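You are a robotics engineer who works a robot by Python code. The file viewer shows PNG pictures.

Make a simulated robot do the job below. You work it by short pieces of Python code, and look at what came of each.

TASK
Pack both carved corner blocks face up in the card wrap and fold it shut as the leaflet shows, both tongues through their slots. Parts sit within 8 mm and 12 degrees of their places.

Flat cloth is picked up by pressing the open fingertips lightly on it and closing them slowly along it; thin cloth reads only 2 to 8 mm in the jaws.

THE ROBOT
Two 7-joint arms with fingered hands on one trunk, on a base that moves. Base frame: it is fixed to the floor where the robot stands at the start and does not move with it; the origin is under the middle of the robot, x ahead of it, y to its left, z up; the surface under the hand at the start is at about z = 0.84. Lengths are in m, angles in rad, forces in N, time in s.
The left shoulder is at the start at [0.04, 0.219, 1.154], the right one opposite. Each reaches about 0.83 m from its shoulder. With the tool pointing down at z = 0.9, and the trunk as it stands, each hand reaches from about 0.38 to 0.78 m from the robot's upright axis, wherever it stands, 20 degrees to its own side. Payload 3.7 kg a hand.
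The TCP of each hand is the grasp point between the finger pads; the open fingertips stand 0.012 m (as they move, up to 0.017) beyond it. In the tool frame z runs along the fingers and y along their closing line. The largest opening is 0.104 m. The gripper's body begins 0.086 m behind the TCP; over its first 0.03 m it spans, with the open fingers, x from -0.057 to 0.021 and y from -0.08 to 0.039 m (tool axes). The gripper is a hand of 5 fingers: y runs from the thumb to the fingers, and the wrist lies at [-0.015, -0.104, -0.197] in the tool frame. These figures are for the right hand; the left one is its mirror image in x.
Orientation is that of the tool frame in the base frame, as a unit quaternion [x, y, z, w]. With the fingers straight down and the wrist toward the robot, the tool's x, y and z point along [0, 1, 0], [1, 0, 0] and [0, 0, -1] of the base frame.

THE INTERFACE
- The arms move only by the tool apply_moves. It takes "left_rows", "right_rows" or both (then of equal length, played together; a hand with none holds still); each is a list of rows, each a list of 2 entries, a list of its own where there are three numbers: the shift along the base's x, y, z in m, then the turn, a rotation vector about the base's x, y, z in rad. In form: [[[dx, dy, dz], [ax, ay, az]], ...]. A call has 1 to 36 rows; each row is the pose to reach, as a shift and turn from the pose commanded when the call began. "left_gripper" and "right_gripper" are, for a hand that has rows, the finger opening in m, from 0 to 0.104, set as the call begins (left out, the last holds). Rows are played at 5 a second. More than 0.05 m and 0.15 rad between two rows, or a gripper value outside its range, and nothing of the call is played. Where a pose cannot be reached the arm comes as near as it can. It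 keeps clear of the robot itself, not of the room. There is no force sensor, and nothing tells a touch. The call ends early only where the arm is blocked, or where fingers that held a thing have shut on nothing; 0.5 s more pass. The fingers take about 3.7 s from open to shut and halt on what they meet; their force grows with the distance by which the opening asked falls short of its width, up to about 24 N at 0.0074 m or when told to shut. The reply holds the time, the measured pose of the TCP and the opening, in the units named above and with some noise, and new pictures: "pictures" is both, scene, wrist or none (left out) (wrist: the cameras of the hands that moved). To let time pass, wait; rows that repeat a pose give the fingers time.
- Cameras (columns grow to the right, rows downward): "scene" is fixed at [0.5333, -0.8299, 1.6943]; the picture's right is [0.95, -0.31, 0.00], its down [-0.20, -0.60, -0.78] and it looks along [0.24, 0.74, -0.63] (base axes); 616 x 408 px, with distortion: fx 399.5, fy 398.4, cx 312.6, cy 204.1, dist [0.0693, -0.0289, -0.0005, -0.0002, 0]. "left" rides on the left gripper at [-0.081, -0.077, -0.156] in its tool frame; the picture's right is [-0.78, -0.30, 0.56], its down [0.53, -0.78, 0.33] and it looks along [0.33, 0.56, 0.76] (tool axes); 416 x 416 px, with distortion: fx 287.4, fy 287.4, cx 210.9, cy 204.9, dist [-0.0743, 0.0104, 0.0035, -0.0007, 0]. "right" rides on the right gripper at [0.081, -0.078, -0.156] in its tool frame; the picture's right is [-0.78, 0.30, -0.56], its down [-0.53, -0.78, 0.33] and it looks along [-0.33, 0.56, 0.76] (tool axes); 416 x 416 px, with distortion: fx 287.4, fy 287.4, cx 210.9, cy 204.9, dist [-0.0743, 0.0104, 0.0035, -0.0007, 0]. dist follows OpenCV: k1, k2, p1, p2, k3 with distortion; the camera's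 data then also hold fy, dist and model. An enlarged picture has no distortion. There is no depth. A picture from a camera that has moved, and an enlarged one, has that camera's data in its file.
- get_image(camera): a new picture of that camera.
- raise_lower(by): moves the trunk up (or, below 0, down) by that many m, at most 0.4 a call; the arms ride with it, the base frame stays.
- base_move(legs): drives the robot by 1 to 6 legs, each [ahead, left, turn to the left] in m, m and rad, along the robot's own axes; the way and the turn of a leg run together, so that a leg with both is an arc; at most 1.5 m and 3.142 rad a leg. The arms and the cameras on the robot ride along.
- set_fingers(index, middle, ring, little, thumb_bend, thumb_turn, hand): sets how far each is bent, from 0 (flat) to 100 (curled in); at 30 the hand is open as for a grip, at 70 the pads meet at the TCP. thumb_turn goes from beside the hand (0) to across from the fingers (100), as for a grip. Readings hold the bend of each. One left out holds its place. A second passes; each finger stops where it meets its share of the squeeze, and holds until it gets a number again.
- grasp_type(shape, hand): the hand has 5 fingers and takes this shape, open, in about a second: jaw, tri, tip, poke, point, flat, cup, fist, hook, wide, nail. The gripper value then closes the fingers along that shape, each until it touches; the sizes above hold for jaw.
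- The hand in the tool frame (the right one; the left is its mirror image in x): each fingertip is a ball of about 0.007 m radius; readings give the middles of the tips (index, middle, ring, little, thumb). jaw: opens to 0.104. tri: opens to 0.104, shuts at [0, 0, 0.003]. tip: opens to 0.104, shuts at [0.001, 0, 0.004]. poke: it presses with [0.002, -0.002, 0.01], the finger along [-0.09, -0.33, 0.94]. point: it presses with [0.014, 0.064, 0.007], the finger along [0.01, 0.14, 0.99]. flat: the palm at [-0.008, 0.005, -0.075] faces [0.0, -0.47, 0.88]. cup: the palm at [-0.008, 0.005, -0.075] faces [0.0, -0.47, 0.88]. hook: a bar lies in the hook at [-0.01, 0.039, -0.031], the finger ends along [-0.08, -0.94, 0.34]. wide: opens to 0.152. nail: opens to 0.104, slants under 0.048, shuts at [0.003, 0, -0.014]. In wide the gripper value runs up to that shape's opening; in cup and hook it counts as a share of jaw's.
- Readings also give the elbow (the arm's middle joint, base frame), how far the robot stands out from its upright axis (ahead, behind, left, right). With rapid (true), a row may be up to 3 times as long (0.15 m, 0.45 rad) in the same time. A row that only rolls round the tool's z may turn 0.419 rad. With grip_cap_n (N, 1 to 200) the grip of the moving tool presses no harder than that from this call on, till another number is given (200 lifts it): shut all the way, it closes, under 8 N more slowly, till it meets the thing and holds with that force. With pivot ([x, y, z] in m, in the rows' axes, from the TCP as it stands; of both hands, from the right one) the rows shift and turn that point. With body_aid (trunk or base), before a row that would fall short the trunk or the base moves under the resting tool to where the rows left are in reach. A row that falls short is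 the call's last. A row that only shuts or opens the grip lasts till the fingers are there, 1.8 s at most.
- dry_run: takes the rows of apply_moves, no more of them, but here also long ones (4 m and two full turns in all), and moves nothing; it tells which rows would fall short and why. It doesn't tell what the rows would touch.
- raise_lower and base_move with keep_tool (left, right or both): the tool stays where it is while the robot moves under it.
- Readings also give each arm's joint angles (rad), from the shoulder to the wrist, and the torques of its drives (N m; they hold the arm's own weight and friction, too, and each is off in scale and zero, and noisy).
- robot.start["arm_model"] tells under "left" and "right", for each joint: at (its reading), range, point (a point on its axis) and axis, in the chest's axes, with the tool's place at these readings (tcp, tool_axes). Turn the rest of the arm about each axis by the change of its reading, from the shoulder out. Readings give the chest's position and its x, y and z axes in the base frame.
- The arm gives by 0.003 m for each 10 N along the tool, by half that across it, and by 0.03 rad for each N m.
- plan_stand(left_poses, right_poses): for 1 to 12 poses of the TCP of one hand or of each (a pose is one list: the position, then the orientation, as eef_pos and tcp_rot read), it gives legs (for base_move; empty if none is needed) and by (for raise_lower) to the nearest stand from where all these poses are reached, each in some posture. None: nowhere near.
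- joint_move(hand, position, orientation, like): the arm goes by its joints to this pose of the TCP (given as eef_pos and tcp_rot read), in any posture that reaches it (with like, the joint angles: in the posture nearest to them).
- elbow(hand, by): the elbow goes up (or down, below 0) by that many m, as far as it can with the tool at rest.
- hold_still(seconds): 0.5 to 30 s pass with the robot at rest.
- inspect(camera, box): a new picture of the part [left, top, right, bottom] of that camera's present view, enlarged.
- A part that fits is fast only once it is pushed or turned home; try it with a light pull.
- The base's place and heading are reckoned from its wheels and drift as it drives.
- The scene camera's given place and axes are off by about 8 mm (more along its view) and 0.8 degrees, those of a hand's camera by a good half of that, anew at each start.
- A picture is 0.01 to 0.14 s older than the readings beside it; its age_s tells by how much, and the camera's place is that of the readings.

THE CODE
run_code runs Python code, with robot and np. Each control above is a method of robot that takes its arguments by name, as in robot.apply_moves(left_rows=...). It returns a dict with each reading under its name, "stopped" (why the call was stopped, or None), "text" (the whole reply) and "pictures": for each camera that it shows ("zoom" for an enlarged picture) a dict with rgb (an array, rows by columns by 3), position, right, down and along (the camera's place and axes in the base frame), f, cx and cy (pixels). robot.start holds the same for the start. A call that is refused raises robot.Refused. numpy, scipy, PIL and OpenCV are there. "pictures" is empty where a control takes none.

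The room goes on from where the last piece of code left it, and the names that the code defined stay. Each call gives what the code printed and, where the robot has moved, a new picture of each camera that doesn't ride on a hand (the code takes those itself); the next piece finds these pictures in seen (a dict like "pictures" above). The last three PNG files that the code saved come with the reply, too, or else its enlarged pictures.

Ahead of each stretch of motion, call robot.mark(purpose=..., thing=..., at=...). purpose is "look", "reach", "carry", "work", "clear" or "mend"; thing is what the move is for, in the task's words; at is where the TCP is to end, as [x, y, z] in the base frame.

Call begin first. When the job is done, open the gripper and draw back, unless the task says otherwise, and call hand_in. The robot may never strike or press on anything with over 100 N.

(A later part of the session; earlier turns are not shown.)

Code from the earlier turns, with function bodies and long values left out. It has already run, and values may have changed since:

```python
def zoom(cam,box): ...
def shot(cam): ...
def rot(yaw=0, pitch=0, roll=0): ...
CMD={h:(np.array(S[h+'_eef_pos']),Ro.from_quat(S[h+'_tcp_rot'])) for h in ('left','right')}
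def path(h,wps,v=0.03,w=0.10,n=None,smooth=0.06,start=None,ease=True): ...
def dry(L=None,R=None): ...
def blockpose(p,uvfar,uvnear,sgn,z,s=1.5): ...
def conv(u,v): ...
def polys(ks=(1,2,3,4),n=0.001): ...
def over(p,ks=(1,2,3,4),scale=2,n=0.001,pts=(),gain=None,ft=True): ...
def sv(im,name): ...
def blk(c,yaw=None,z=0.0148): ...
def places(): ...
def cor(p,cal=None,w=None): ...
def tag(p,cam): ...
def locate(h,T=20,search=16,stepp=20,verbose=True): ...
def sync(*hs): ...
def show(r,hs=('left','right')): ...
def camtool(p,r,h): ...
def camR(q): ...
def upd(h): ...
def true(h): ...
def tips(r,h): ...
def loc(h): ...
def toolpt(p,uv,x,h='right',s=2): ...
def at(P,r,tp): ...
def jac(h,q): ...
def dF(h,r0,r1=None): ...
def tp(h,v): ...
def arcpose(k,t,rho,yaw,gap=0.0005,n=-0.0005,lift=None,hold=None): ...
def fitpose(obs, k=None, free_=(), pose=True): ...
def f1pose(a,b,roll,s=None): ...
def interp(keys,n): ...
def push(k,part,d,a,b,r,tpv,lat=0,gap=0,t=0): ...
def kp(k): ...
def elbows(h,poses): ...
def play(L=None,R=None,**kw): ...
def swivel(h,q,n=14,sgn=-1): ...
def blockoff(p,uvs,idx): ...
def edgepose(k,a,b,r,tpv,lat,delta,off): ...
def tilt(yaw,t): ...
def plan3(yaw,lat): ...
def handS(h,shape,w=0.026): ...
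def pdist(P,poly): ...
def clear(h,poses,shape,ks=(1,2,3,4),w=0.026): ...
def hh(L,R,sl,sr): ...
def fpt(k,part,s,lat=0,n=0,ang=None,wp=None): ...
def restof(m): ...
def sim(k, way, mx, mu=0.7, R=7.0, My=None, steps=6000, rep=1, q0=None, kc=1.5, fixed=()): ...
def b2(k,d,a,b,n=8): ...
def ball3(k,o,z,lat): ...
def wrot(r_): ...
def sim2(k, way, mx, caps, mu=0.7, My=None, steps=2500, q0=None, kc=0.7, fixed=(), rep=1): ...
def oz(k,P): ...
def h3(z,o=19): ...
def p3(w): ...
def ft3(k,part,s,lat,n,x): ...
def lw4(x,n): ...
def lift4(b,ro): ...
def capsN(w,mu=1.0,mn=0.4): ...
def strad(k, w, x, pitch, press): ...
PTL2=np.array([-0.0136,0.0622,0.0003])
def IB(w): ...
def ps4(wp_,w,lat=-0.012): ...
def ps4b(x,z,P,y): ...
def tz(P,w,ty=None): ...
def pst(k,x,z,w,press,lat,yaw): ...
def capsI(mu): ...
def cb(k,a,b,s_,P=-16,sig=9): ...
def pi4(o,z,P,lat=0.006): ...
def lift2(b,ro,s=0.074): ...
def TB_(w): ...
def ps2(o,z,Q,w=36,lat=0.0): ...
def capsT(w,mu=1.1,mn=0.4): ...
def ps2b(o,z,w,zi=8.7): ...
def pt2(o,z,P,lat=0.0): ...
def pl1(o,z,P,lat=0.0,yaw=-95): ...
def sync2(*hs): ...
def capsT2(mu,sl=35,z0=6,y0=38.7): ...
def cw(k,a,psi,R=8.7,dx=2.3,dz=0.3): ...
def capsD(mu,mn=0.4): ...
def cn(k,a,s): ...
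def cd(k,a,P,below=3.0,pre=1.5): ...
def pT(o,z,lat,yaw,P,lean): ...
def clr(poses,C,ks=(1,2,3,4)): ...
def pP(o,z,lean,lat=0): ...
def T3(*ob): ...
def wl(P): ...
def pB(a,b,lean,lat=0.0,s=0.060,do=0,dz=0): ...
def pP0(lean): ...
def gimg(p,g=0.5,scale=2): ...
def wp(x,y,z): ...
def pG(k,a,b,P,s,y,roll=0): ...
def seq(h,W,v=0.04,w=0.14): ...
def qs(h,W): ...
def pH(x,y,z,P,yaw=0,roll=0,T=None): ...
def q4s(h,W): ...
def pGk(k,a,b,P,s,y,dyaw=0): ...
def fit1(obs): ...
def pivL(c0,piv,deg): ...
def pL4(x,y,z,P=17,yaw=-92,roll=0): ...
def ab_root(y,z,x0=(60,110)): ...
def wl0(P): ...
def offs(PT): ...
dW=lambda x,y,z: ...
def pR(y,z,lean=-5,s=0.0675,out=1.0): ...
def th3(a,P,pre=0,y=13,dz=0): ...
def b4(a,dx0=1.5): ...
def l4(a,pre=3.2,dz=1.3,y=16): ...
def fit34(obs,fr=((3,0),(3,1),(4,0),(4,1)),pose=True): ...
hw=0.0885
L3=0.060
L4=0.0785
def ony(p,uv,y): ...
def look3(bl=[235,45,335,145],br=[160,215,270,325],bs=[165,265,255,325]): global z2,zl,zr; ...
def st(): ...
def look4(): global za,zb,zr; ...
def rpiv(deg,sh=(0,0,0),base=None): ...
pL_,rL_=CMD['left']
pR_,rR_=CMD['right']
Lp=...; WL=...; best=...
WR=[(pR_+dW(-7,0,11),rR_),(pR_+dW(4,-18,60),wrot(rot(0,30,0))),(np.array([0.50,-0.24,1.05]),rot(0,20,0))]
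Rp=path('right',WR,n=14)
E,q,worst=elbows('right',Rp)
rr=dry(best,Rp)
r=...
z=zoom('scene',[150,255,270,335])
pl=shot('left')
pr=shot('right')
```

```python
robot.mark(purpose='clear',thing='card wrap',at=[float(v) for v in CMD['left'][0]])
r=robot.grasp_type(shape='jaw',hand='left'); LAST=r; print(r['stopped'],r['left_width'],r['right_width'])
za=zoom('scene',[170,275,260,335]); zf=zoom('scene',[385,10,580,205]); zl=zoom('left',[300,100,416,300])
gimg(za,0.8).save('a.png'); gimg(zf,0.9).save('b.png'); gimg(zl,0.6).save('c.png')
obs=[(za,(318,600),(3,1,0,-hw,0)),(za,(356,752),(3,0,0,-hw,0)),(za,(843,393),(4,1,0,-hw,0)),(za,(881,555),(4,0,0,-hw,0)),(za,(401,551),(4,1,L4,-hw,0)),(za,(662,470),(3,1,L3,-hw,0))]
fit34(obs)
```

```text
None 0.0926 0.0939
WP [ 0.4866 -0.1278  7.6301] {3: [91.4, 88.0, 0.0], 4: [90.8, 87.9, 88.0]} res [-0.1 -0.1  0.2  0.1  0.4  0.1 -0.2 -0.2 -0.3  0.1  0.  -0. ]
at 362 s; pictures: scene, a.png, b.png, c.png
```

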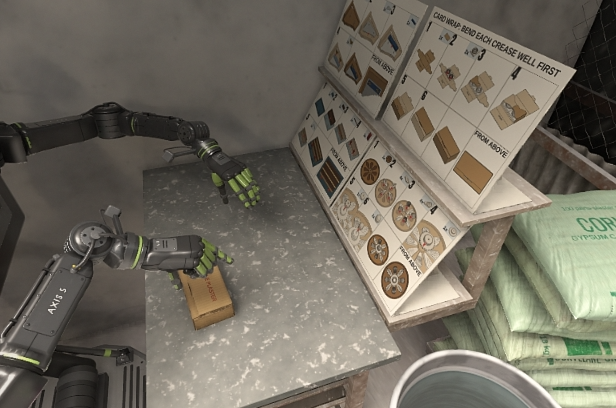

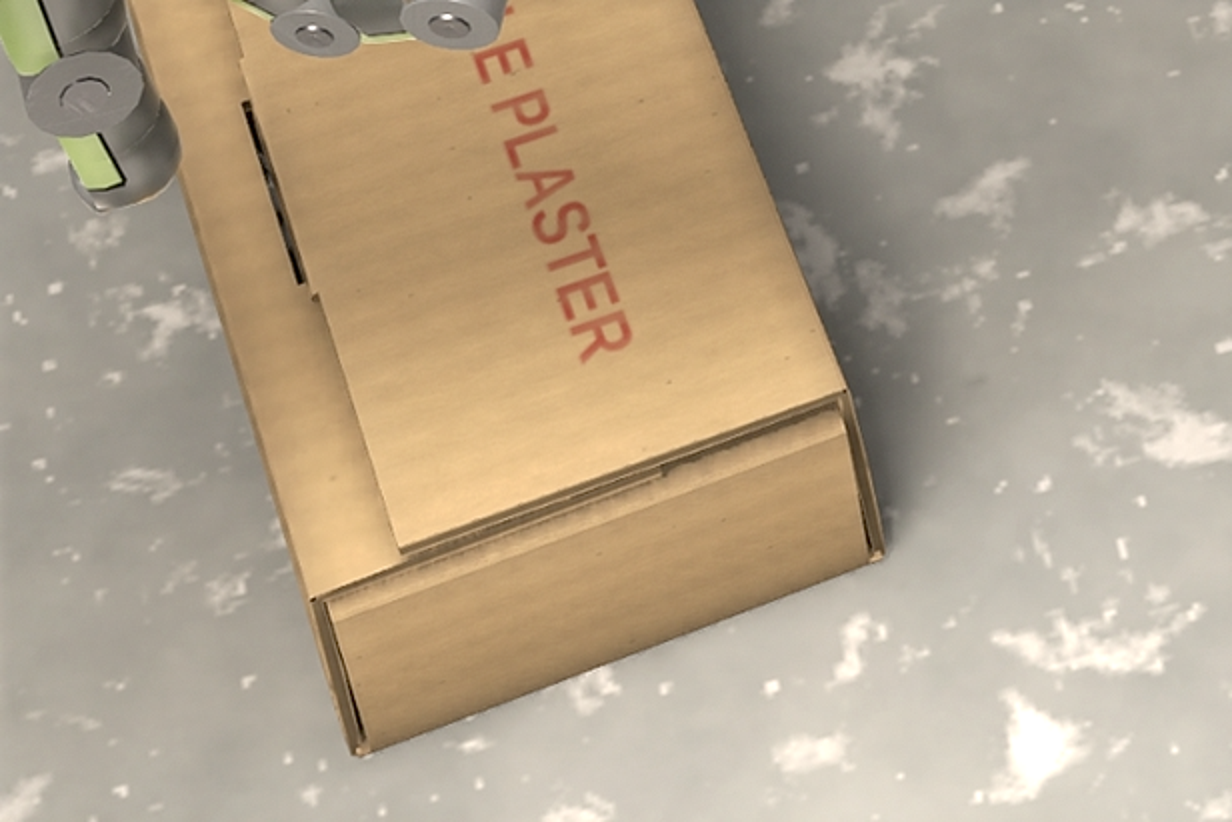

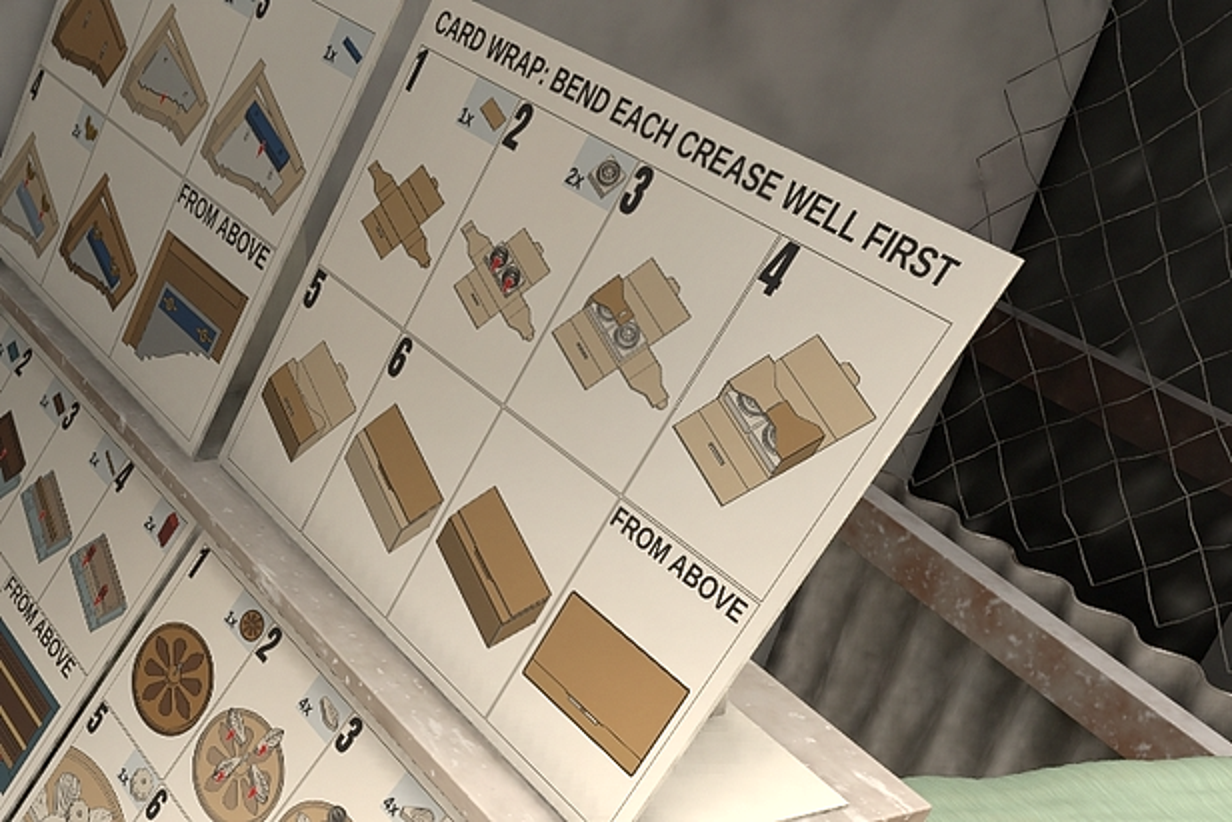

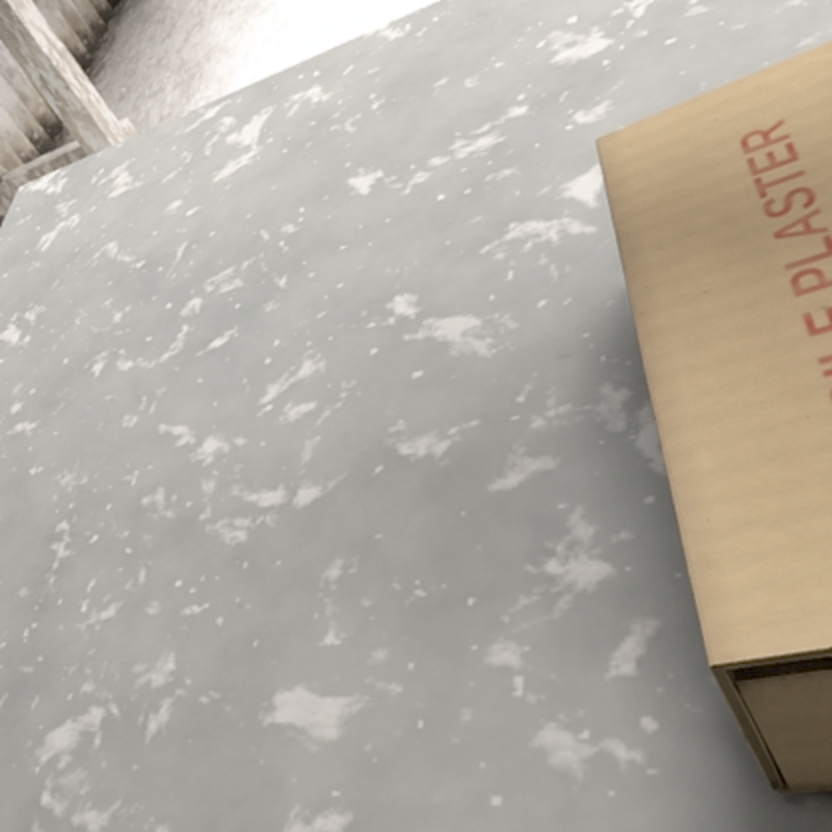

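Request:
hand_in()

```text
Handed in.
```

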